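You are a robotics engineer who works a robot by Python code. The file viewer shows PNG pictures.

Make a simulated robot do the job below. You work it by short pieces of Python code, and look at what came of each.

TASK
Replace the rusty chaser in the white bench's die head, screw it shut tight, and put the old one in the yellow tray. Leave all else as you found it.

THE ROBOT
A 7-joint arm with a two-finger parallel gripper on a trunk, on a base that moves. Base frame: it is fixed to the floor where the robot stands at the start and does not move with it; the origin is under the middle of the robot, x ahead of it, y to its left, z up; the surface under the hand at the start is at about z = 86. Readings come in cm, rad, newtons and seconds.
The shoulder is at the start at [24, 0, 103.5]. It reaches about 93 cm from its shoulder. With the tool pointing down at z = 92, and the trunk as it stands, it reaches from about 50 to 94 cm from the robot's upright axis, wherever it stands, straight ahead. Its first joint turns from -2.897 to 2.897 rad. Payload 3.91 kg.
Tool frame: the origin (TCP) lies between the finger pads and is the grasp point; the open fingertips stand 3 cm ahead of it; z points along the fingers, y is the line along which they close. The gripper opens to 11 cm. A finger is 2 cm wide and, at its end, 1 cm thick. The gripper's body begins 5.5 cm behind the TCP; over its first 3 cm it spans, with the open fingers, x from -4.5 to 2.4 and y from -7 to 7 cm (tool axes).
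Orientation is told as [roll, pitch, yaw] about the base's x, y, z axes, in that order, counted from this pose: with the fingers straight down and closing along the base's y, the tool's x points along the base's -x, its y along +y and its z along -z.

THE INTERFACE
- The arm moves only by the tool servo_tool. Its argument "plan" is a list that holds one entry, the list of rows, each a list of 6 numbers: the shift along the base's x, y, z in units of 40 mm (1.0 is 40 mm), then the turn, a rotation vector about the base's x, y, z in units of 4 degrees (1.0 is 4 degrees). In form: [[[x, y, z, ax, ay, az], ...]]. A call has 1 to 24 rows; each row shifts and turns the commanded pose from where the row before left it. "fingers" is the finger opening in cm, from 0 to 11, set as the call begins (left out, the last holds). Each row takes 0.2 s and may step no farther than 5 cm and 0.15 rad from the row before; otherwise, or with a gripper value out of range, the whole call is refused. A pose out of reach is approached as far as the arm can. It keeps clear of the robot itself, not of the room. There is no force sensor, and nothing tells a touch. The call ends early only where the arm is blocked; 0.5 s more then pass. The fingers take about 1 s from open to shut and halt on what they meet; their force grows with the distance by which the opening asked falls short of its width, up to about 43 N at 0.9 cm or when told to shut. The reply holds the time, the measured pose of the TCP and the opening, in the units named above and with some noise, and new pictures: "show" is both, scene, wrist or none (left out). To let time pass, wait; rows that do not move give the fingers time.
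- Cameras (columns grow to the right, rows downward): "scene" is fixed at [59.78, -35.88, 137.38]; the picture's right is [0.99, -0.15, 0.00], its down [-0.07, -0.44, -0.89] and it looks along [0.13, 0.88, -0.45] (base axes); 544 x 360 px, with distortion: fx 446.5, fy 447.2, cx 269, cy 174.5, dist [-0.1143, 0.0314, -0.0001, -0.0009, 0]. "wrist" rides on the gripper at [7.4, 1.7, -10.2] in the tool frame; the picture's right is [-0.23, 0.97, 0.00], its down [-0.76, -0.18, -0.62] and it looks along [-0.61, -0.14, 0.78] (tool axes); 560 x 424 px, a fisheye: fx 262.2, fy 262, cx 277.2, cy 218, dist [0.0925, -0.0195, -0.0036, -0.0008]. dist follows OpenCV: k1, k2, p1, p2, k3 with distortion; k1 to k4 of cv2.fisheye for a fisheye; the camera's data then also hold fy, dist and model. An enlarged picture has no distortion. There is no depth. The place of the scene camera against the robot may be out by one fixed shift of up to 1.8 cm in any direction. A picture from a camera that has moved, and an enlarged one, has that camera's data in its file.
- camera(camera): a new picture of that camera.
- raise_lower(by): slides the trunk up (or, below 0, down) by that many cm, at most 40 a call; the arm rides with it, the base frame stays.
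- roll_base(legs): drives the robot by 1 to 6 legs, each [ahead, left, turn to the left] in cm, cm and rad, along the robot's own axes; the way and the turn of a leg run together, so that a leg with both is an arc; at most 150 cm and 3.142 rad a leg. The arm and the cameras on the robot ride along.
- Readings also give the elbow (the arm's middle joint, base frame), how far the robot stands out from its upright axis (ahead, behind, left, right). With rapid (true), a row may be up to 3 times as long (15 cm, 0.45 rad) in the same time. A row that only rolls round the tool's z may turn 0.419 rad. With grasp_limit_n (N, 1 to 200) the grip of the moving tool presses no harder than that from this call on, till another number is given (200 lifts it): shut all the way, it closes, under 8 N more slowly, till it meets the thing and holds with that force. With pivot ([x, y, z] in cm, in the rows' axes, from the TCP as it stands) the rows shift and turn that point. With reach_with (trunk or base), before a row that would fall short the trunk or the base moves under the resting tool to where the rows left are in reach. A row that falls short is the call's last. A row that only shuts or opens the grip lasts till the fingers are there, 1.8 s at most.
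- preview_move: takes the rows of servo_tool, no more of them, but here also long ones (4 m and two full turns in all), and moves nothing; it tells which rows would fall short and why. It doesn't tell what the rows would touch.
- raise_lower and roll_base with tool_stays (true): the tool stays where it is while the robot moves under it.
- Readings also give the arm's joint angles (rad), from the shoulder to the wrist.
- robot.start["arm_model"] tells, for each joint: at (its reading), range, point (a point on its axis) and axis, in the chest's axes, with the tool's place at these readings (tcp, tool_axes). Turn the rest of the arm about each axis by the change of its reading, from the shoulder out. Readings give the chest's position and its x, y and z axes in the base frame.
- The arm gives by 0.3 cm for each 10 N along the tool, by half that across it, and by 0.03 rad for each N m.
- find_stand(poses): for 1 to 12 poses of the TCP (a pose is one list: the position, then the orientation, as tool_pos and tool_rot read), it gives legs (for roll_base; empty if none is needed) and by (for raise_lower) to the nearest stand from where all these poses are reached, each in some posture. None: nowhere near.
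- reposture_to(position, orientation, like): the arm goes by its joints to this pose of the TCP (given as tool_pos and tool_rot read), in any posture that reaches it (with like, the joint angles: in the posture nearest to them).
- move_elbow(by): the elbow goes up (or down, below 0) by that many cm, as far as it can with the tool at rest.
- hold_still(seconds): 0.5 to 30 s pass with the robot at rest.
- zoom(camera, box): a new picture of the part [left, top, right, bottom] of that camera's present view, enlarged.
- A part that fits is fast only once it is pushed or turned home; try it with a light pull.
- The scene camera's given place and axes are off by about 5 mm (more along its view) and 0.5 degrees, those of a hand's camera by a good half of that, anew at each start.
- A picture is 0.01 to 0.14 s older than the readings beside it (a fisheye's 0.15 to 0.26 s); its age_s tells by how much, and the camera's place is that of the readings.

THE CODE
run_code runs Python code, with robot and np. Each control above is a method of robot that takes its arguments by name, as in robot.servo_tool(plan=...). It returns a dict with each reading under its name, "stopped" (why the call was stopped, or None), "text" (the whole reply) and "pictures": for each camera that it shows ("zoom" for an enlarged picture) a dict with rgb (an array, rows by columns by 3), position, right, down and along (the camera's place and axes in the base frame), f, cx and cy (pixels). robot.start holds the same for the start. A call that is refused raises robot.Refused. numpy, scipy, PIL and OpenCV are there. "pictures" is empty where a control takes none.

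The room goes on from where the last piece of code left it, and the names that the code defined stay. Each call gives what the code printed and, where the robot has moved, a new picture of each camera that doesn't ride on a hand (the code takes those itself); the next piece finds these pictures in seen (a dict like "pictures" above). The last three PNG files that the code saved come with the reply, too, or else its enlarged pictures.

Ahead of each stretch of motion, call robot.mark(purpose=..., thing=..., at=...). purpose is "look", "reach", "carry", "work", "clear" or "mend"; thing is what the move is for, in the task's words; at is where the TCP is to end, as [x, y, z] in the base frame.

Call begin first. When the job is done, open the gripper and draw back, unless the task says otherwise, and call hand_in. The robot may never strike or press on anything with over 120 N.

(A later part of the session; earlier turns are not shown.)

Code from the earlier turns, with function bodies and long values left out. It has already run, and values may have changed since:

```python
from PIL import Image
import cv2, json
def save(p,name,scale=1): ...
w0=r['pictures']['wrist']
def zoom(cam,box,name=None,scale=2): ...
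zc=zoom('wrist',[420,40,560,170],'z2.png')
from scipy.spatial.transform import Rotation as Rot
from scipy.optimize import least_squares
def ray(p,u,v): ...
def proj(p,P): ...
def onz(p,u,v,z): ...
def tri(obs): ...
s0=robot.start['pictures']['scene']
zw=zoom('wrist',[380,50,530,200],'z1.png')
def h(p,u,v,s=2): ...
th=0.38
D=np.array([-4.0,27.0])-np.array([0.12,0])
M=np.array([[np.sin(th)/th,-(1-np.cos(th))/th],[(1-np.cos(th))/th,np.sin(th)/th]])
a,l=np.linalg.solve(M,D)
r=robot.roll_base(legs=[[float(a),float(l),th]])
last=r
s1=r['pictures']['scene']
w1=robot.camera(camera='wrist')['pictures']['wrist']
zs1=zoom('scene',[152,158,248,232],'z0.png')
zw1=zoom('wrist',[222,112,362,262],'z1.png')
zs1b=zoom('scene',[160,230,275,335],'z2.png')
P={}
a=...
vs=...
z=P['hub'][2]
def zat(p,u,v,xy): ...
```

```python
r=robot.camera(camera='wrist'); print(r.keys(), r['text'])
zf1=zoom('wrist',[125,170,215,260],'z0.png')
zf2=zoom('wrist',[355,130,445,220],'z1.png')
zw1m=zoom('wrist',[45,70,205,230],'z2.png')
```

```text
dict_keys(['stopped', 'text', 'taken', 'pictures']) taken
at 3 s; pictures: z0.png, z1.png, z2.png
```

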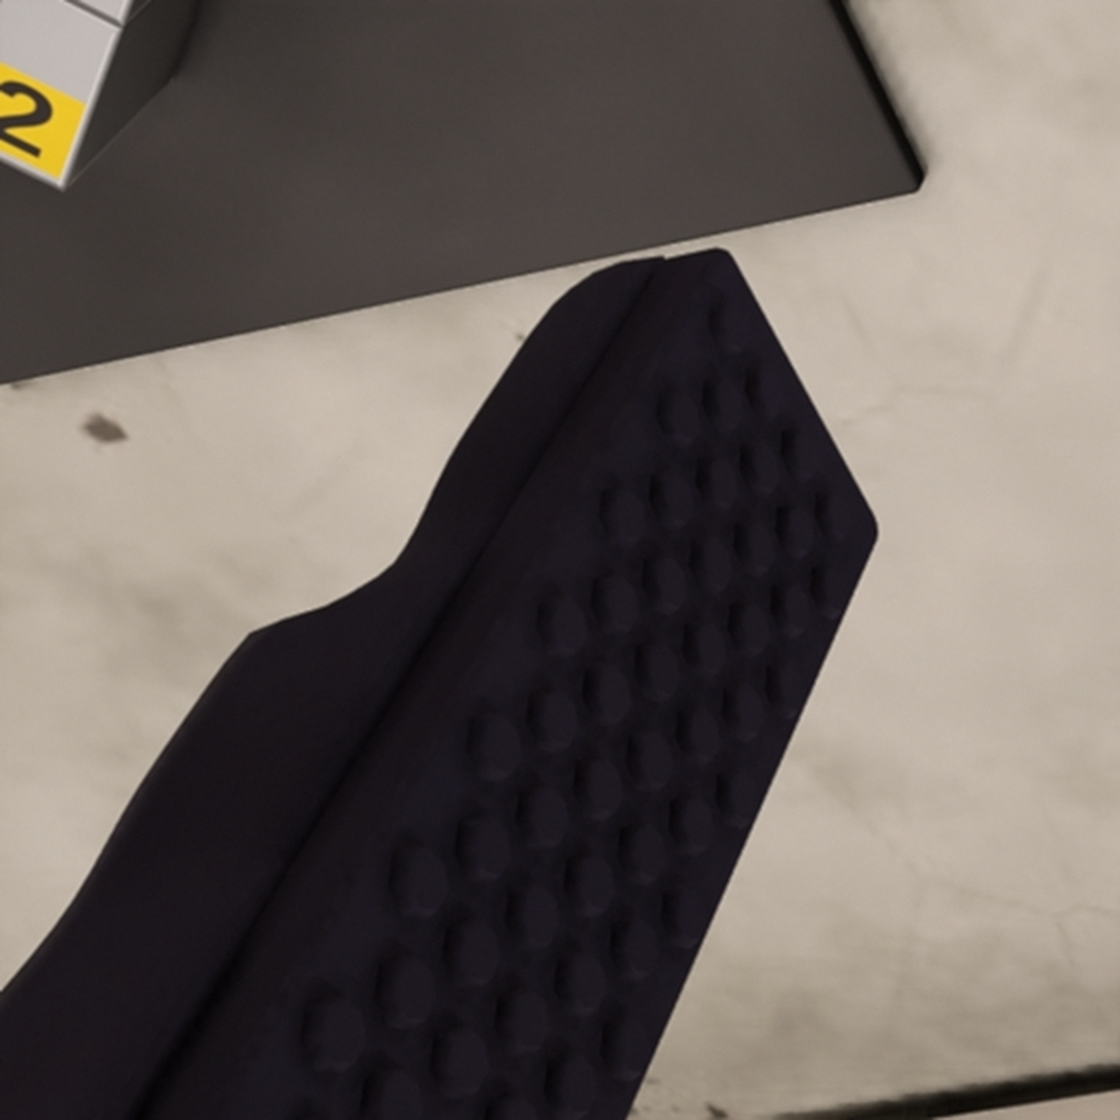

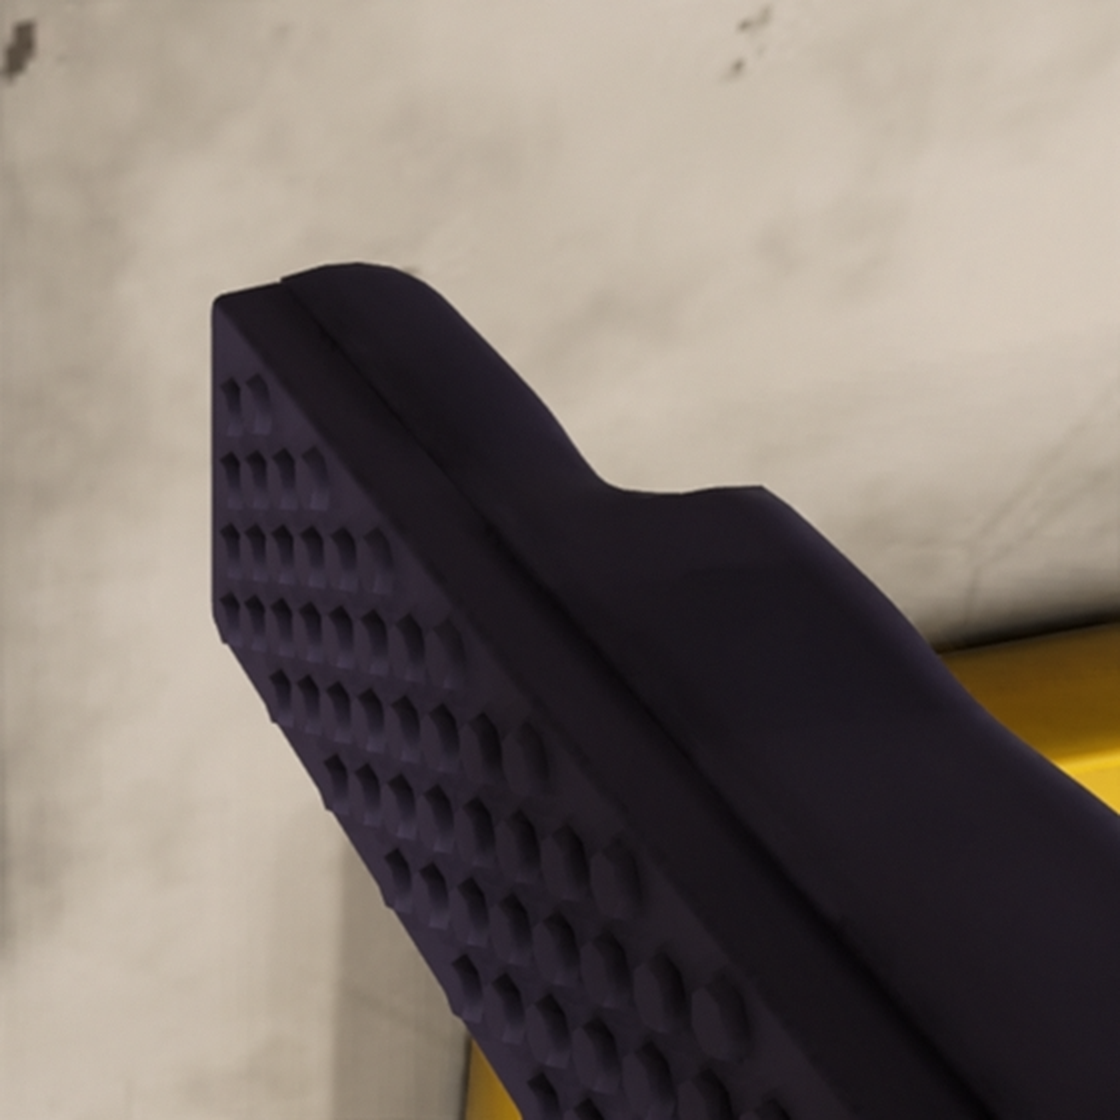

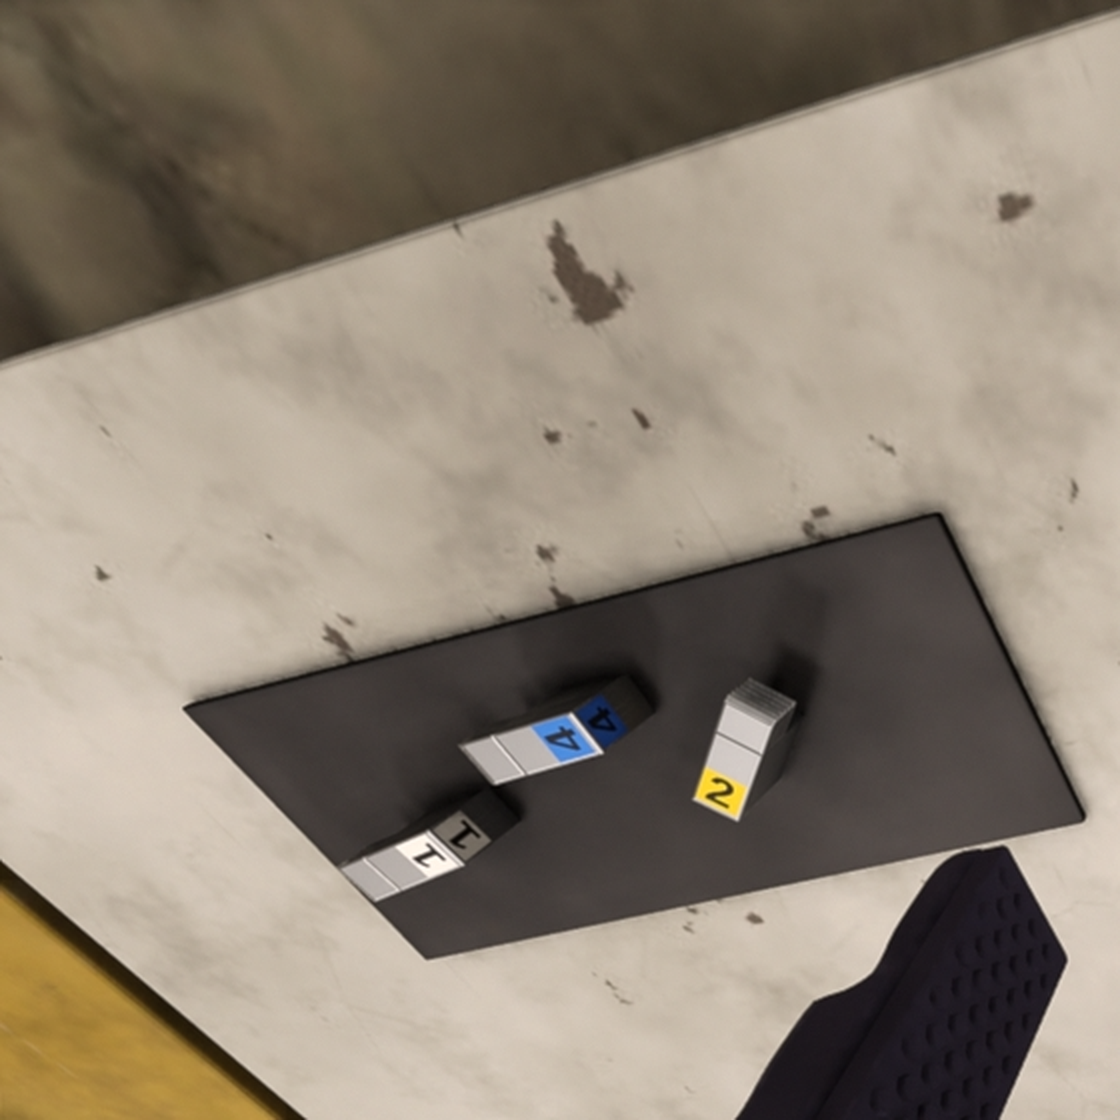

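```python
for p in (w1,zw1,zf1,zf2,zw1m): print(np.round(p['position'],3),np.round(p['along'],4),np.round(p['right'],4))
for p in (w0,zc,zw): print(np.round(p['position'],3),np.round(p['along'],4))
R0=np.diag([-1.,1,-1])
def Rtool(rot): return Rot.from_euler('xyz',rot).as_matrix()@R0
def Rc(p): 
    M=np.stack([p['right'],p['down'],p['along']],1); U,_,Vt=np.linalg.svd(M); return U@Vt
for p,rd in ((w0,robot.start),(w1,last)):
    Rt=Rtool(rd['tool_rot']); print(Rt.T@(p['position']-np.array(rd['tool_pos']))); print(np.round(Rt.T@Rc(p),4))
zsf=zoom('scene',[115,85,195,165],'z0.png')
```

```text
[ 40.25  45.93 116.03] [ 0.617  0.093 -0.781] [-0.148  0.989  0.002]
[ 40.25  45.93 116.03] [ 0.617  0.093 -0.781] [-0.148  0.989  0.002]
[ 40.25  45.93 116.03] [ 0.617  0.093 -0.781] [-0.148  0.989  0.002]
[ 40.25  45.93 116.03] [ 0.617  0.093 -0.781] [-0.148  0.989  0.002]
[ 40.25  45.93 116.03] [ 0.617  0.093 -0.781] [-0.148  0.989  0.002]
[ 48.22   1.47 115.91] [ 0.608 -0.142 -0.781]
[ 48.22   1.47 115.91] [ 0.608 -0.142 -0.781]
[ 48.22   1.47 115.91] [ 0.608 -0.142 -0.781]
[  7.342   1.762 -10.106]
[[-0.228 -0.76  -0.609]
 [ 0.974 -0.18  -0.14 ]
 [-0.004 -0.625  0.781]]
[  7.23    1.773 -10.213]
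[[-0.227 -0.762 -0.606]
 [ 0.974 -0.178 -0.141]
 [-0.    -0.623  0.783]]
at 3 s; pictures: z0.png
```

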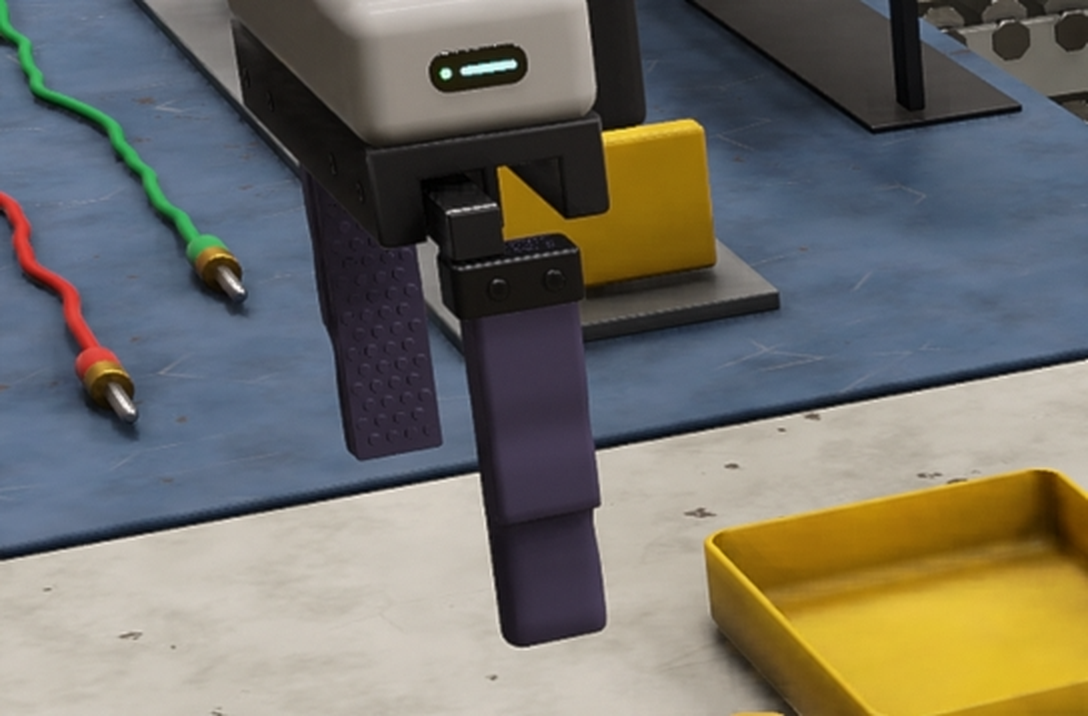

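```python
MT=np.array([7.35,1.74,-10.17]); 
MR=np.array([[-0.2275,-0.761,-0.6075],[0.974,-0.179,-0.1405],[-0.001,-0.624,0.782]]); U,_,Vt=np.linalg.svd(MR); MR=U@Vt
def toolpose(p):
    Rt=Rc(p)@MR.T; return np.array(p['position'])-Rt@MT, Rt
def nray(p,u,v):
    o,d=ray(p,u,v); c=Rc(p).T@d; return c/np.linalg.norm(c)
OBS=[]  # (kind, shot id, pic, unit ray in cam, name)
def add(kind,sid,p,u,v,name,s=2,w=1.0):
    OBS.append((kind,sid,p,nray(*h(p,u,v,s)),name,w))
for nm,a,b in [('nutA',(326,90),(800,619)),('nutB',(699,136),(449,1017)),('boltNR',(375,596),(158,338)),('boltNL',(200,359),(890,174)),('boltFR',(882,456),(338,878)),
               ('plNR',(345,657),(84,279)),('plNL',(146,372),(947,84)),('plFR',(946,486),(310,904)),('hub',(516,181),(602,759)),('lab1',(296,382),(524,346))]:
    add('s',0,zs1,*a,nm); add('w',1,zw1,*b,nm)
add('w',1,zw1,939,771,'boltFL')
for nm,a,b,c in [('m1',(519,683),(183,708),(105,648)),('m2',(873,538),(428,959),(189,886)),
     ('c1a',(555,350),(428,829),(458,652)),('c1b',(596,333),(465,863),(469,686)),
     ('c4a',(377,237),(569,711),(759,397)),('c4b',(420,223),(604,750),(761,449)),
     ('c2a',(463,172),(693,800),(836,481)),('c2b',(484,149),(738,821),(874,492)),
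     ('T_s1',(705,269),(754,918),(580,717)),('T_s2',(272,380),(545,552),(624,263))]:
    add('s',0,zs1b,*a,nm); add('w',1,zw1m,*b,nm); add('w',0,zw,*c,nm)
for nm,a,b,c in [('m3',(193,137),(938,515),(863,555)),('m4',(489,47),(1084,819),(803,820)),('T_s3',(155,363),(552,436),(553,629)),('T_s4',(133,309),(641,419),(636,579))]:
    add('s',0,zs1b,*a,nm); add('w',1,zw1m,*b,nm); add('w',0,zc,*c,nm)
add('w',0,zc,995,922,'boltFR')
add('s',0,zs1,887,315,'T_s5'); add('w',1,zw1,752,1005,'T_s5',w=0.0)
OBS=OBS[:-2]
FOBS=[] # finger obs: kind, pic, tool-pose pic, ray, sx, sy, opening
def addf(kind,p,tp,u,v,sx,sy,op,s=2): FOBS.append((kind,p,tp,nray(*h(p,u,v,s)),sx,sy,op))
addf('w',zf2,w1,213,298,1,1,11); addf('w',zf2,w1,213,615,-1,1,11)
addf('w',zf1,w1,727,247,1,-1,11); addf('w',zf1,w1,881,531,-1,-1,11)
addf('s',zsf,w1,357,461,1,1,11); addf('s',zsf,w1,443,446,-1,1,11)
def bundle(verbose=True):
    global CAL,PT
    names=sorted({o[4] for o in OBS if sum(1 for q in OBS if q[4]==o[4])>1}); ob=[o for o in OBS if o[4] in names]
    sids=sorted({o[1] for o in ob if o[0]=='w'})
    X0=[]
    for n in names:
        A=np.zeros((3,3)); b=np.zeros(3)
        for k,s,p,c,nm,w in ob:
            if nm==n:
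                d=Rc(p)@c; M=np.eye(3)-np.outer(d,d); A+=M; b+=M@p['position']
        X0.append(np.linalg.solve(A,b))
    RC={id(o[2]):Rc(o[2]) for o in ob}
    def unpack(x):
        return x[:6],x[6:12],x[12:16],x[16:16+6*len(sids)].reshape(-1,6),x[16+6*len(sids):].reshape(-1,3)
    def res(x,det=False):
        cs,cw,g,ps,X=unpack(x); out=[]; D=[]
        Rs=Rot.from_rotvec(cs[3:]).as_matrix(); Rw=Rot.from_rotvec(cw[3:]).as_matrix(); Rp=Rot.from_rotvec(ps[:,3:]).as_matrix()
        for k,s,p,c,nm,w in ob:
            v=RC[id(p)].T@(X[names.index(nm)]-p['position'])
            if k=='s': v=Rs.T@(v-cs[:3]); sg=0.0005
            else:
                i=sids.index(s); v=Rp[i].T@(v-ps[i,:3]); v=Rw.T@(v-cw[:3]); sg=0.001
            e=(v/np.linalg.norm(v)-c)/sg*w; out+=list(e); D.append((k,s,nm,round(float(np.linalg.norm(e)),1)))
        for k,p,tp,c,sx,sy,op in FOBS:
            q=np.array([sx*(1+g[0]),sy*(op/2+g[1]),3+g[2]])
            if k=='w': v=Rw.T@(MR.T@(q-MT)-cw[:3]); sg=0.0015
            else:
                t,Rt=toolpose(tp); v=Rs.T@(Rc(p).T@(t+Rt@q-p['position'])-cs[:3]); sg=0.001
            e=(v/np.linalg.norm(v)-c)/sg; out+=list(e); D.append((k,'f',(sx,sy),round(float(np.linalg.norm(e)),1)))
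        for i,n in enumerate(names):
            if n.startswith('T_'): out.append((X[i,2]-86-g[3])/0.02)
        for grp in GROUPS:
            ii=[names.index(n) for n in grp if n in names]
            if len(ii)>1: zz=X[ii,2]; out+=list((zz-zz.mean())/0.02)
        out+=list(cs[:3]/1.0)+list(cs[3:]/0.009)+list(cw[:3]/0.25)+list(cw[3:]/0.005)+list(g/np.array([.05,.08,.08,.5]))
        out+=list((ps[:,:3]/0.04).ravel())+list((ps[:,3:]/0.0015).ravel())
        return D if det else np.array(out)
    x0=np.concatenate([np.zeros(16+6*len(sids)),np.ravel(X0)])
    s=least_squares(res,x0,loss='soft_l1',f_scale=2.0,x_scale='jac')
    cs,cw,g,ps,X=unpack(s.x); CAL=dict(cs=cs,cw=cw,g=g,ps=dict(zip(sids,ps))); PT=dict(zip(names,X))
    if verbose:
        print('scene',cs,'\nwrist',cw,'in tool',MR@cw[:3],'\ng',g); print(np.round(ps,4)); print([d for d in res(s.x,True) if d[3]>2.0])
        C=np.linalg.inv(s.jac.T@s.jac); sd=np.sqrt(np.diag(C))
        for i,n in enumerate(names): print(n,X[i],sd[16+6*len(sids)+3*i:][:3])
GROUPS=[['m1','m2','m3','m4'],['c1a','c1b','c4a','c4b','c2a','c2b'],['boltNR','boltNL','boltFR','boltFL'],['plNR','plNL','plFR'],['nutA','nutB']]
bundle()
```

```text
scene [-0.587  1.022  1.731  0.002  0.001 -0.   ] 
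wrist [ 0.058 -0.007  0.176  0.009 -0.004  0.003] in tool [-0.115  0.033  0.142] 
g [-0.031  0.115 -0.017  0.211]
[[-0.002  0.011 -0.007 -0.    -0.     0.001]
 [ 0.005  0.001  0.005  0.001 -0.    -0.001]]
[]
T_s1 [63.746 27.421 86.212] [0.089 0.065 0.122]
T_s2 [52.664 24.686 86.212] [0.073 0.057 0.122]
T_s3 [49.742 25.772 86.211] [0.071 0.057 0.122]
T_s4 [49.039 28.    86.21 ] [0.07  0.057 0.122]
boltFR [64.356 47.318 87.746] [0.089 0.078 0.121]
boltNL [49.147 54.152 87.733] [0.068 0.081 0.122]
boltNR [53.416 43.185 87.737] [0.068 0.063 0.121]
c1a [59.671 21.209 89.175] [0.079 0.058 0.119]
c1b [60.669 21.743 89.163] [0.081 0.059 0.119]
c2a [57.661 28.563 89.184] [0.074 0.059 0.118]
c2b [58.173 29.563 89.169] [0.075 0.06  0.118]
c4a [55.466 26.129 89.184] [0.071 0.058 0.118]
c4b [56.534 26.621 89.171] [0.073 0.058 0.118]
hub [56.717 50.795 93.335] [0.075 0.072 0.123]
lab1 [51.775 48.851 89.835] [0.067 0.068 0.125]
m1 [58.406 13.572 86.504] [0.085 0.055 0.124]
m2 [66.647 16.79  86.497] [0.1   0.062 0.124]
m3 [50.182 34.869 86.508] [0.068 0.058 0.122]
m4 [58.412 38.068 86.512] [0.078 0.065 0.122]
nutA [52.769 52.572 95.061] [0.063 0.071 0.114]
nutB [60.781 49.02  95.061] [0.077 0.069 0.113]
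plFR [65.71  46.847 87.146] [0.095 0.08  0.123]
plNL [47.865 54.78  87.141] [0.068 0.083 0.123]
plNR [52.824 41.885 87.142] [0.069 0.062 0.122]
at 3 s; pictures: none, as the robot has not moved
```

```python
def cp(p,sid=None):
    q=dict(p); R=Rc(p); pos=np.array(p['position'],float)
    if np.linalg.norm(pos-s0['position'])<0.01: c=CAL['cs']
    else:
        c=CAL['cw']
        if sid is not None and sid in CAL['ps']:
            e=CAL['ps'][sid]; pos=pos+R@e[:3]; R=R@Rot.from_rotvec(e[3:]).as_matrix()
    pos=pos+R@c[:3]; R=R@Rot.from_rotvec(c[3:]).as_matrix()
    q['position']=pos; q['right'],q['down'],q['along']=R.T; return q
def H(p,u,v,s=2): return h(cp(p),u,v,s)
z=PT['nutA'][2]
an=[]
for v in vs[1:]:
    X=onz(*H(zw1,*v),z)-onz(*H(zw1,800,619),z); an.append(np.degrees(np.arctan2(X[1],X[0]))%30); print(round(np.linalg.norm(X),3),end=' ')
print('\nvertex angles A mod30',np.round(an))
an=[]
for v in [(441,954),(488,959),(523,981),(535,1015),(522,1049),(491,1072),(446,1079),(404,1071),(372,1046),(363,1013),(374,983),(403,961)]:
    X=onz(*H(zw1,*v),z)-onz(*H(zw1,449,1017),z); an.append(np.degrees(np.arctan2(X[1],X[0]))%30); print(round(np.linalg.norm(X),3),end=' ')
print('\nvertex angles B mod30',np.round(an))
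def circ(c,r,z,n=72): 
    a=np.linspace(0,2*np.pi,n+1); return np.stack([c[0]+r*np.cos(a),c[1]+r*np.sin(a),np.full(n+1,z)],1)
def draw(p,curves,name,s=2,sid=None,col=(0,255,0)):
    im=np.array(Image.fromarray(p['rgb']).resize((p['rgb'].shape[1]*s,p['rgb'].shape[0]*s),Image.LANCZOS)); q=cp(p,sid)
    for c in curves:
        uv=(proj(q,c)+.5)*s-.5
        if len(uv)==1: cv2.drawMarker(im,tuple(np.round(uv[0]).astype(int).tolist()),col,cv2.MARKER_CROSS,14,1)
        else: cv2.polylines(im,[np.round(uv*16).astype(np.int32)],False,col,1,cv2.LINE_AA,4)
    Image.fromarray(im).save(name)
C0=(PT['nutA']+PT['nutB'])/2; print(C0,np.linalg.norm(PT['nutA']-PT['nutB']))
cur=[]
for n in ('nutA','nutB'): cur+=[circ(PT[n],1.38,95.06),circ(PT[n],1.38,93.86),circ(PT[n],0.75,92.06)]
cur+=[circ(C0,2.5,93.3),circ(C0,2.5,92.06),circ(C0,5.3,92.06),circ(C0,5.3,91.35),circ(C0,5.75,89.85)]
draw(zs1,cur,'z0.png'); draw(zw1,cur,'z1.png')
```

```text
1.338 1.385 1.356 1.355 1.376 1.429 1.349 1.374 1.387 1.415 1.426 1.401 
vertex angles A mod30 [ 7. 10. 12. 10.  7.  9.  9.  5.  3.  3.  4.  6.]
1.36 1.385 1.391 1.359 1.376 1.424 1.414 1.426 1.394 1.36 1.383 1.401 
vertex angles B mod30 [13. 13. 12. 10.  7.  7.  6.  7.  6.  4.  6.  9.]
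[56.775 50.796 95.061] 8.764600223784408
at 3 s; pictures: z0.png, z1.png
```

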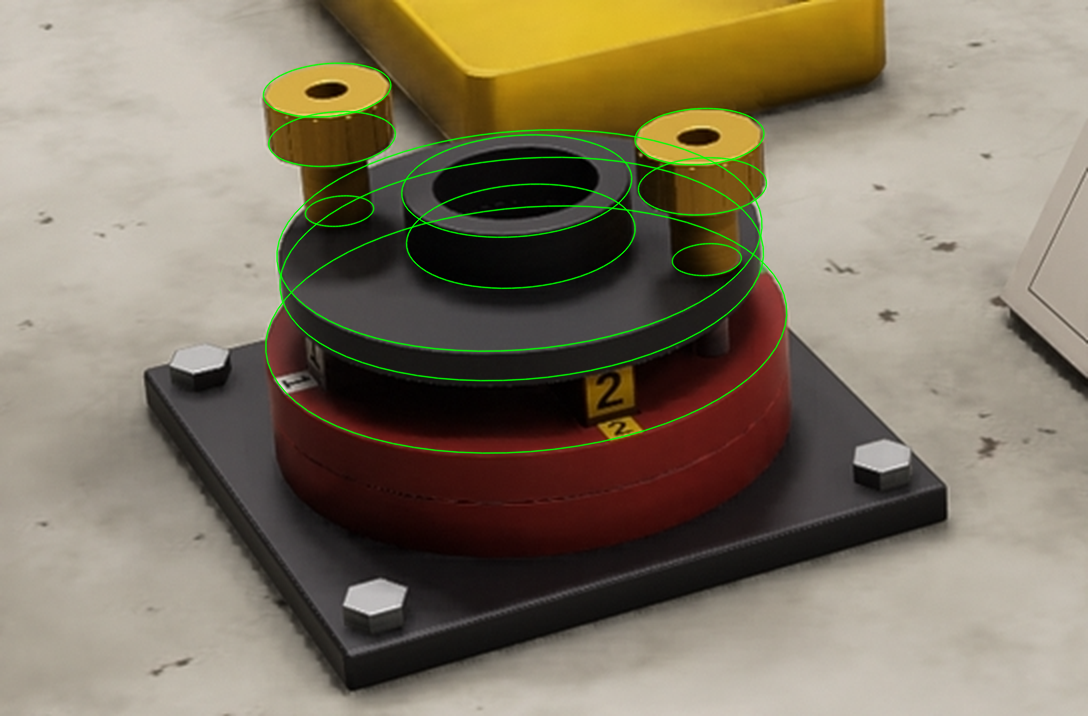

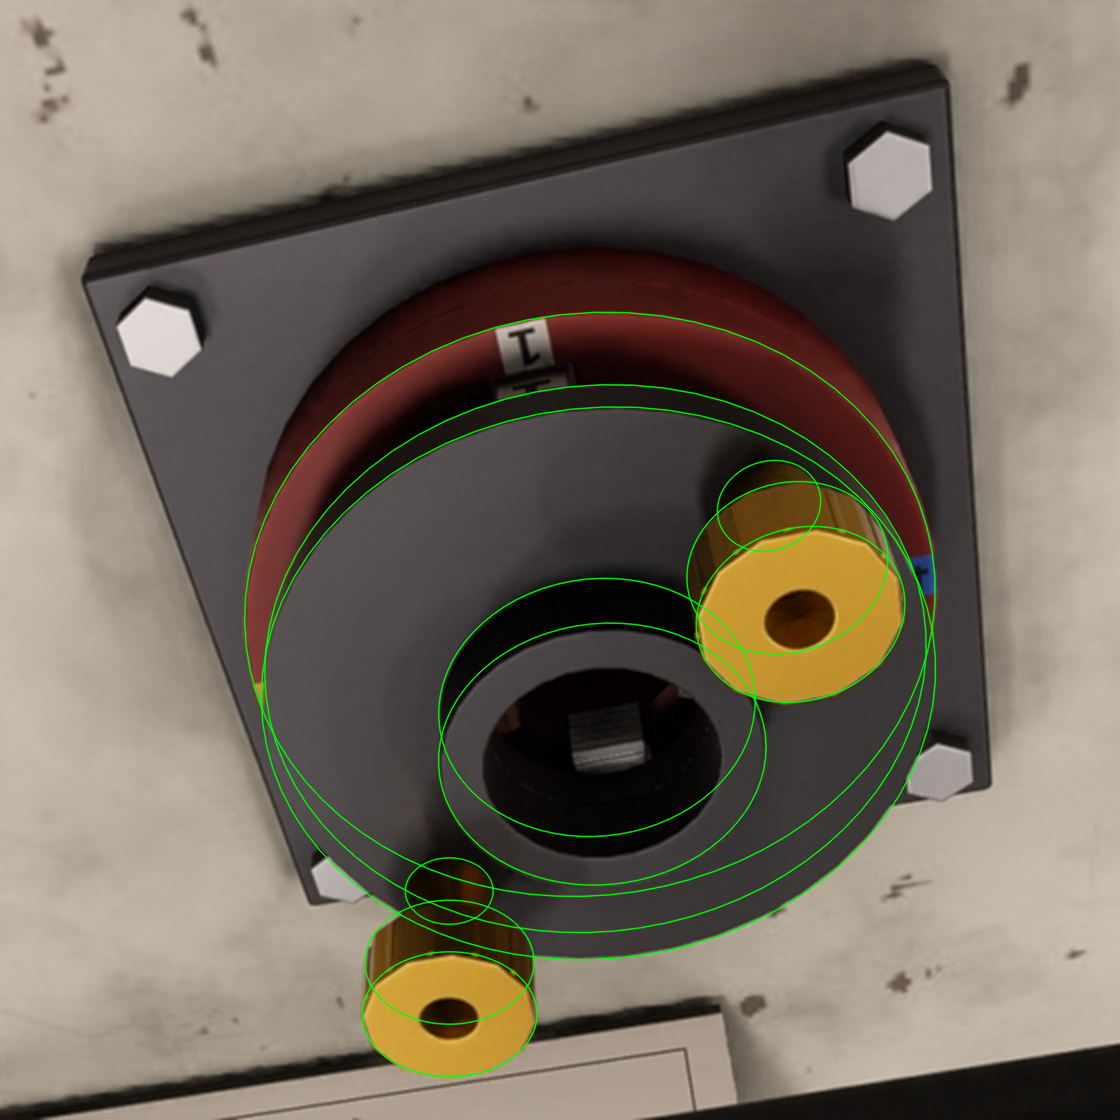

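```python
t,Rt=toolpose(w1); print(t,Rot.from_matrix(Rt@R0).as_euler('xyz'))
t0,Rt0=toolpose(w0); print(t0,Rot.from_matrix(Rt0@R0).as_euler('xyz'))
CMD=dict(p=np.array([47.68,47.03,105.82]),yaw=0.378)
U4=np.radians(4)
def rows_from(pts):
    # pts: list of (x,y,z,yaw) absolute
    prev=np.array([*CMD['p'],CMD['yaw']]); out=[]
    for q in pts:
        q=np.array(q,float); d=q-prev; out.append([d[0]/4,d[1]/4,d[2]/4,0.,0.,d[3]/U4]); prev=q
    return [[float(v) for v in r] for r in out]
def prev(pts):
    r=robot.preview_move(plan=[rows_from(pts)]); print(r['text']); return r
A=PT['nutA']; B=PT['nutB']
for y0 in (-38.5,):
    prev([(A[0],A[1],96.7,np.radians(y0))]+[(A[0],A[1],96.7,np.radians(y0+30*i)) for i in range(1,14)])
am=robot.start['arm_model']
def fk(q):
    R=np.eye(3); t=np.zeros(3); pts=[]
    for i in range(7):
        a=np.array(am['axis'][i]); a=a/np.linalg.norm(a); p=np.array(am['point'][i]); pts.append(R@p+t)
        Ri=Rot.from_rotvec(a*(q[i]-am['at'][i])).as_matrix(); t=t+R@(p-Ri@p); R=R@Ri
    return R@np.array(am['tcp'])+t, R@np.array(am['tool_axes']).T, pts
```

```text
[ 47.726  47.025 105.862] [ 0.    -0.     0.378]
[ 55.58   -0.28  105.749] [-0.    -0.001 -0.001]
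would fall short: row 1, 14 (row 1: joint 6, 7 at its end (1 is at the shoulder); short by 0.9 cm and 0.07 rad; another posture of the arm reaches the last pose; with reach_with the robot looks for a place from which the rows are in reach)
at 3 s; pictures: scene
```

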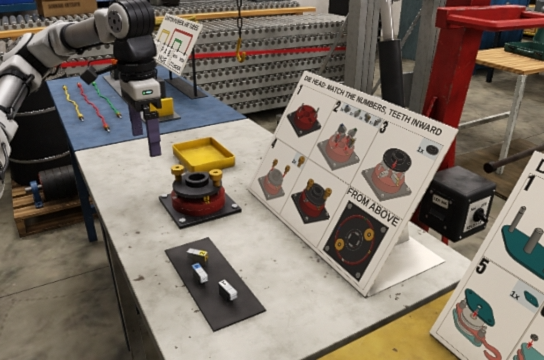

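```python
CMD=dict(p=np.array([47.68,47.0,105.8]),yaw=0.378)
rad=np.radians
for N in (A,B):
    prev([(N[0],N[1],101,rad(-8.5)),(N[0],N[1],96.7,rad(-8.5))]+[(N[0],N[1],96.7,rad(-8.5+30*i)) for i in range(1,13)])
prev([(A[0],A[1],101,rad(-23)),(A[0],A[1],96.7,rad(-23))])
prev([(46,56,101,rad(21)),(46,56,90.8,rad(21)),(50,45,101,rad(21)),(50,45,90.8,rad(21))])
prev([(61,20,100,rad(21)),(61,20,90,rad(21)),(61,20,90,rad(120)),(56,75,100,rad(21)),(56,75,91,rad(21))])
# test the roll row limit with a small lift
try:
    r=robot.preview_move(plan=[[[0,0,0.003,0,0,5.9]]]); print(r['text'])
except Exception as e: print(e)
zt=zoom('scene',[160,125,250,185],'z0.png')
```

```text
would fall short: row 14 (row 14: the arm would meet the robot's body; short by 0.0 cm and 0.471 rad; another posture of the arm reaches the last pose; with reach_with the robot looks for a place from which the rows are in reach)
would fall short: row 14 (row 14: joint 2, 7 at its end (1 is at the shoulder); short by 0.1 cm and 0.489 rad; another posture of the arm reaches the last pose; with reach_with the robot looks for a place from which the rows are in reach)
every row is in reach
every row is in reach
every row is in reach
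every row is in reach
at 3 s; pictures: scene, z0.png
```

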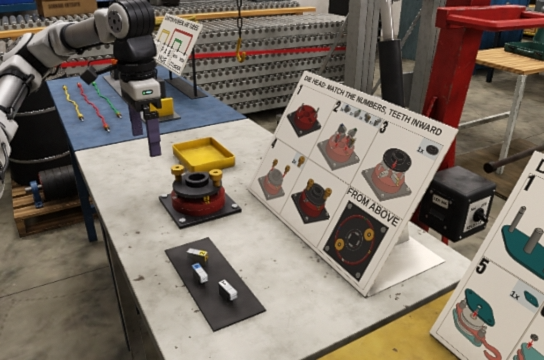

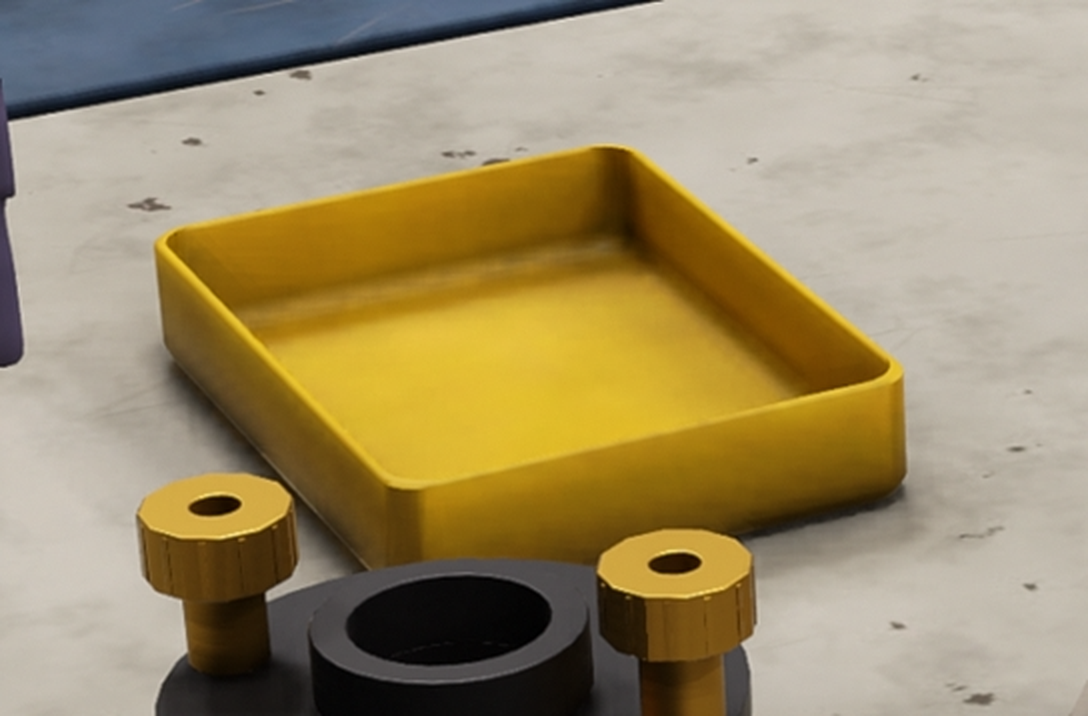

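```python
LOG=[]
def send(pts,fingers=None,**kw):
    global last
    rows=rows_from(pts); args=dict(plan=[rows],**kw)
    if fingers is not None: args['fingers']=float(fingers)
    r=robot.servo_tool(**args); last=r
    CMD['p']=np.array(pts[-1][:3],float); CMD['yaw']=float(pts[-1][3])
    e=np.array(r['tool_pos'])-CMD['p']; ey=(r['tool_rot'][2]-CMD['yaw']+np.pi)%(2*np.pi)-np.pi
    LOG.append((CMD['p'].copy(),CMD['yaw'],r['tool_pos'],r['tool_rot'],r['gripper_width'],r['joint angles']))
    print('t',r['t'],'pos',r['tool_pos'],'err',e,'rot',r['tool_rot'],'yawerr %.3f'%ey,'w',r['gripper_width'],'q',r['joint angles'],'stopped',r['stopped'])
    if r['stopped'] or 'short' in r['text']: print(r['text'])
    return r
def here(): return np.array([*CMD['p'],CMD['yaw']])
def path(wps,vmax=3.0,wmax=0.14,n=None,rounding=0.35):
    # smooth path through rounded waypoints, eased at both ends
    W=np.array([here()]+[np.array(w,float) for w in wps])
    def dist(a,b): d=b-a; return max(np.linalg.norm(d[:3])/vmax,abs(d[3])/wmax)
    pts=[W[0]]
    for i in range(1,len(W)-1):
        l0=np.linalg.norm((W[i]-W[i-1])[:3]); l1=np.linalg.norm((W[i+1]-W[i])[:3]); rr=rounding*min(l0,l1)
        a=W[i]+(W[i-1]-W[i])*rr/max(l0,1e-6); b=W[i]+(W[i+1]-W[i])*rr/max(l1,1e-6)
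        for t in np.linspace(0,1,9): pts.append((1-t)**2*a+2*t*(1-t)*W[i]+t*t*b)
    pts.append(W[-1]); pts=np.array(pts)
    s=np.concatenate([[0],np.cumsum([dist(pts[i],pts[i+1])+1e-9 for i in range(len(pts)-1)])])
    L=s[-1]
    if n is None: n=max(2,int(np.ceil(L+2)))
    v=np.minimum(1,np.minimum(np.arange(1,n+1),np.arange(n,0,-1))/3.0); u=np.cumsum(v)/v.sum()*L
    return [np.array([np.interp(x,s,pts[:,k]) for k in range(4)]) for x in u]
def go(wps,fingers=None,vmax=3.0,n=None,tail=0,rounding=0.35,**kw):
    pts=path(wps,vmax=vmax,n=n,rounding=rounding); pts+= [pts[-1]]*tail
    r=None
    while pts:
        r=send(pts[:24],fingers,**kw); pts=pts[24:]
        if r['stopped']: break
    return r
def wrist(): return robot.camera(camera='wrist')['pictures']['wrist']
def zoomat(cam,X,half,name=None,base=None,scale=2):
    p=base if base is not None else (s0 if cam=='scene' else wrist())
    u,v=proj(cp(p),X)[0]; hv=half*(0.66 if cam=='scene' else 1)
    W_,H_=(544,360) if cam=='scene' else (560,424)
    u=np.clip(u,half,W_-half); v=np.clip(v,hv,H_-hv)
    return zoom(cam,[round(u-half),round(v-hv),round(u+half),round(v+hv)],name,scale)
Y0=rad(-8.0)
robot.mark(purpose='reach',thing='near thumb nut',at=[float(A[0]),float(A[1]),96.7])
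go([(A[0],A[1],99.5,Y0)],fingers=4.2,vmax=2.5)
w2=wrist(); print(toolpose(w2)[0],w2['age_s'])
zw2=zoomat('wrist',A,70,'z0.png',w2); zs2=zoomat('scene',A+[1,0,0],45,'z1.png'); save(w2,'w0.png',2)
```

```text
t 4.4 pos [52.66, 52.59, 99.36] err [-0.109  0.018 -0.14 ] rot [-0.002, 0.003, -0.144] yawerr -0.004 w 4.25 q [-1.176, 1.791, 1.232, 2.105, 1.201, 1.742, 2.665] stopped None
[52.655 52.759 99.267] 0.222
at 4 s; pictures: scene, z0.png, z1.png, w0.png
```

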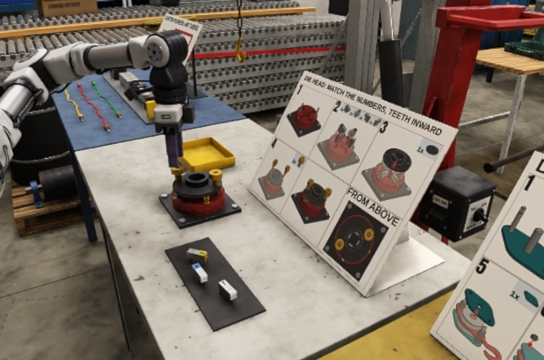

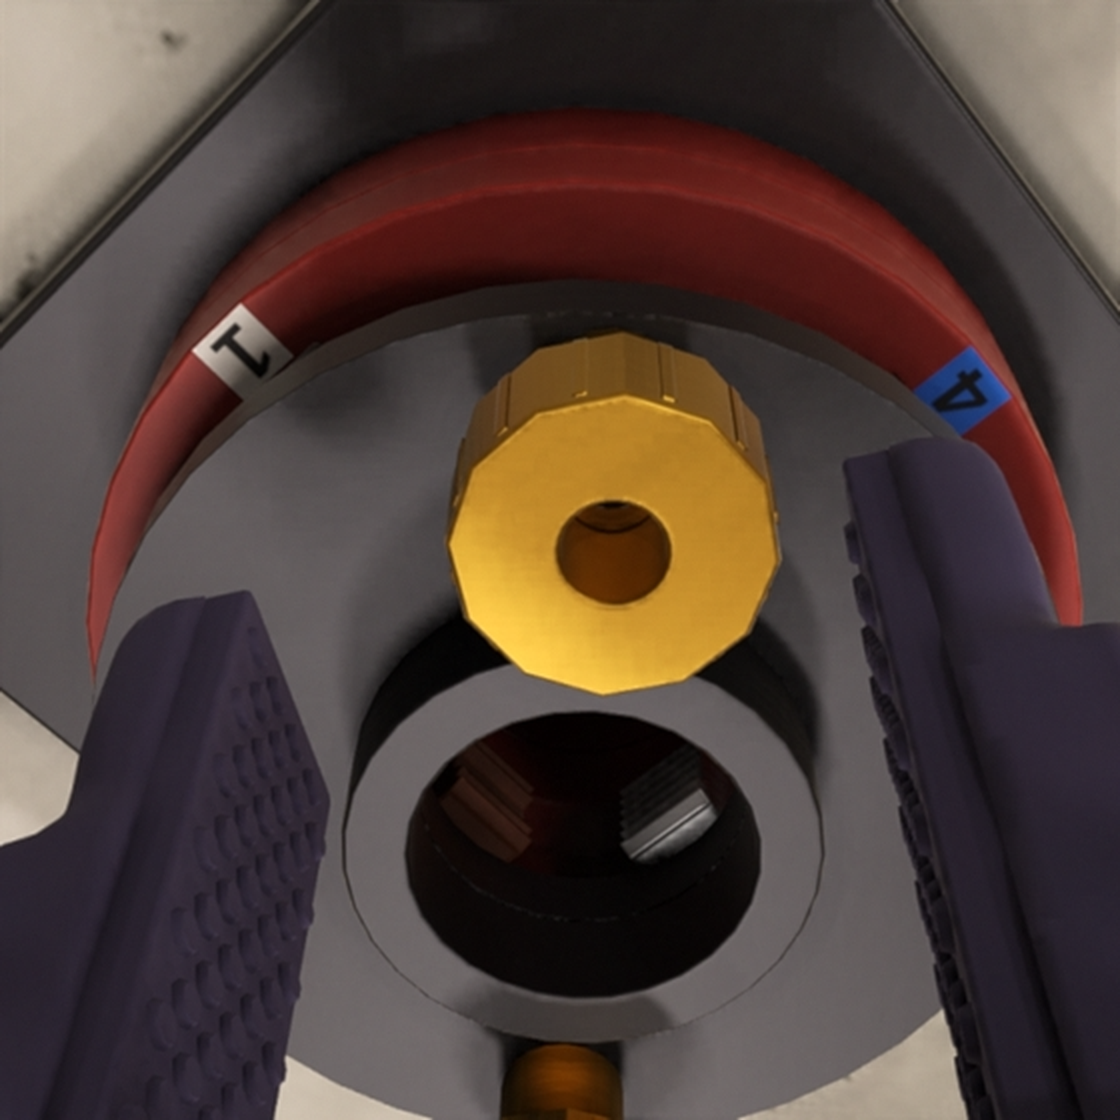

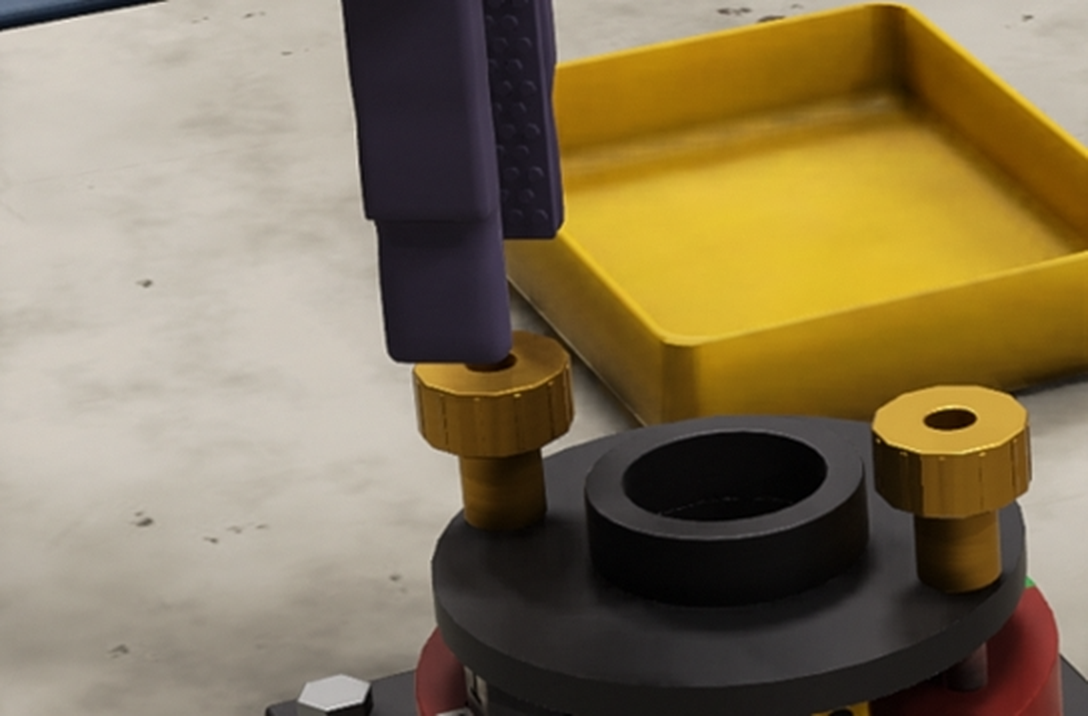

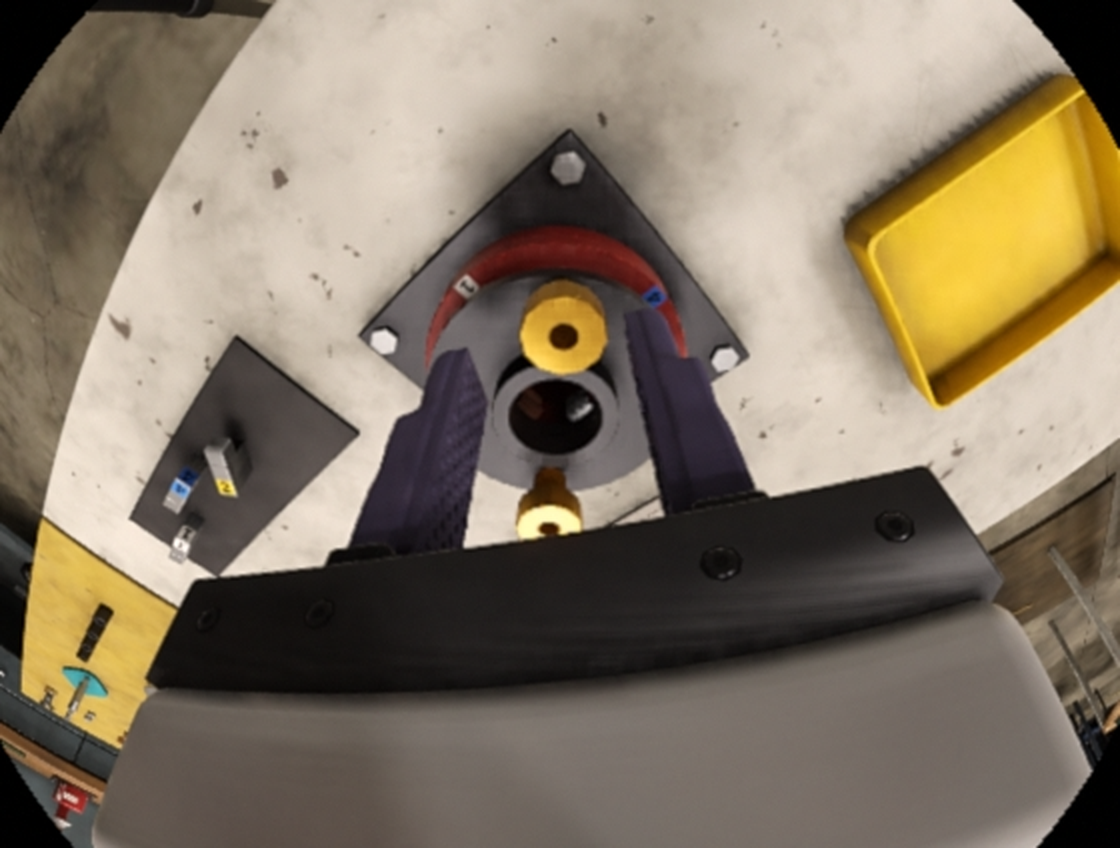

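```python
zw2b=zoom('wrist',[170,55,390,275],'z0.png')
add('w',2,zw2,613,551,'nutA'); add('w',2,zw2,583,853,'hub'); add('w',2,zw2,243,352,'lab1')
addf('w',zw2,w2,249,589,1,-1,4.2); addf('w',zw2,w2,331,797,-1,-1,4.2); addf('w',zw2,w2,843,460,1,1,4.2)
print(onz(*H(zw2,613,551),95.06))
for n in ('boltNL','boltNR','boltFL','nutB','plNL','plNR'):
    if n in PT: print(n,(proj(cp(zw2b),PT[n])[0]+.5)*2-.5)
```

```text
[52.643 53.096 95.06 ]
boltNL [544.257 230.106]
boltNR [137.284 652.601]
nutB [ 516.445 1067.363]
plNL [551.226 126.951]
plNR [ 78.362 636.247]
at 4 s; pictures: z0.png
```

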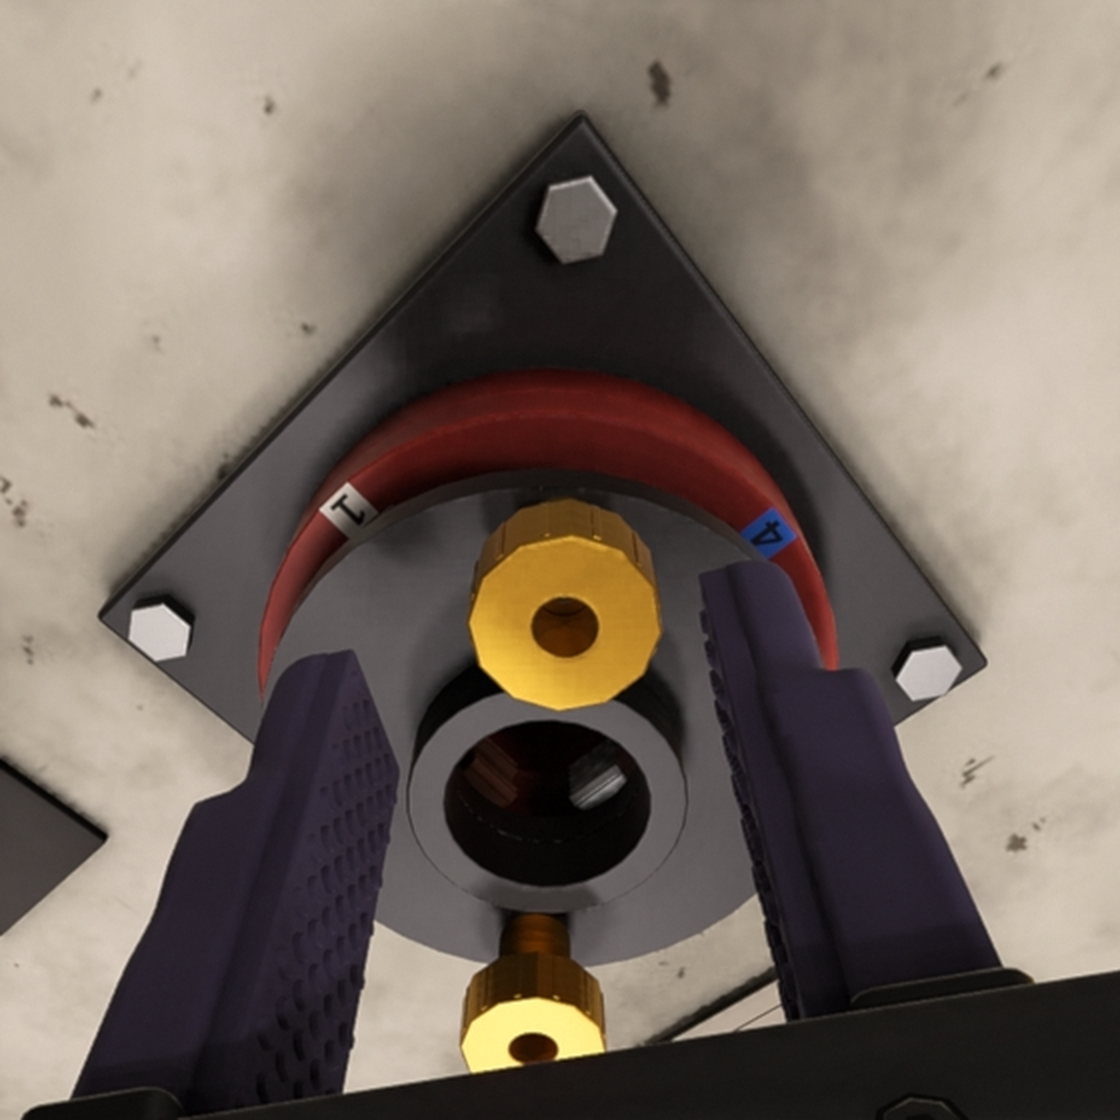

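```python
w2b=wrist(); print(w2['position'],w2b['position'],w2b['age_s'],zw2b['position'],np.abs(w2b['rgb'].astype(int)-w2['rgb']).mean())
print(onz(*H(zw2b,565,626),95.06), onz(*H(zw2b,576,220),87.74),PT['boltNL'],onz(*H(zw2b,160,631),87.74),PT['boltNR'],onz(*H(zw2b,533,1048),95.06),PT['nutB'])
def fing(t,Rt,op):
    out=[]
    for sy in (-1,1):
        out.append(np.array([t+Rt@np.array(q) for q in [(1,sy*(op/2+.1),0),(1,sy*(op/2+.1),3),(-1,sy*(op/2+.1),3),(-1,sy*(op/2+.1),0)]]))
    return out
zs2=zoomat('scene',A+[1,0,0],45)
t,Rt=toolpose(w2b); print(t,Rot.from_matrix(Rt@R0).as_euler('xyz'))
draw(zs2,fing(t,Rt,4.2)+[circ(A,1.38,95.06)],'z1.png')
zw2c=zoomat('wrist',A,70,None,w2b); draw(zw2c,fing(t,Rt,4.2)+[circ(A,1.38,95.06)],'z0.png')
```

```text
[ 45.68  55.54 109.47] [ 45.68  55.54 109.47] 0.222 [ 45.68  55.54 109.47] 7.47134293575921
[52.642 53.104 95.06 ] [49.2   54.704 87.74 ] [49.147 54.152 87.733] [53.159 43.919 87.74 ] [53.416 43.185 87.737] [60.402 49.505 95.06 ] [60.781 49.02  95.061]
[52.655 52.759 99.267] [-0.003  0.005 -0.142]
at 4 s; pictures: z1.png, z0.png
```

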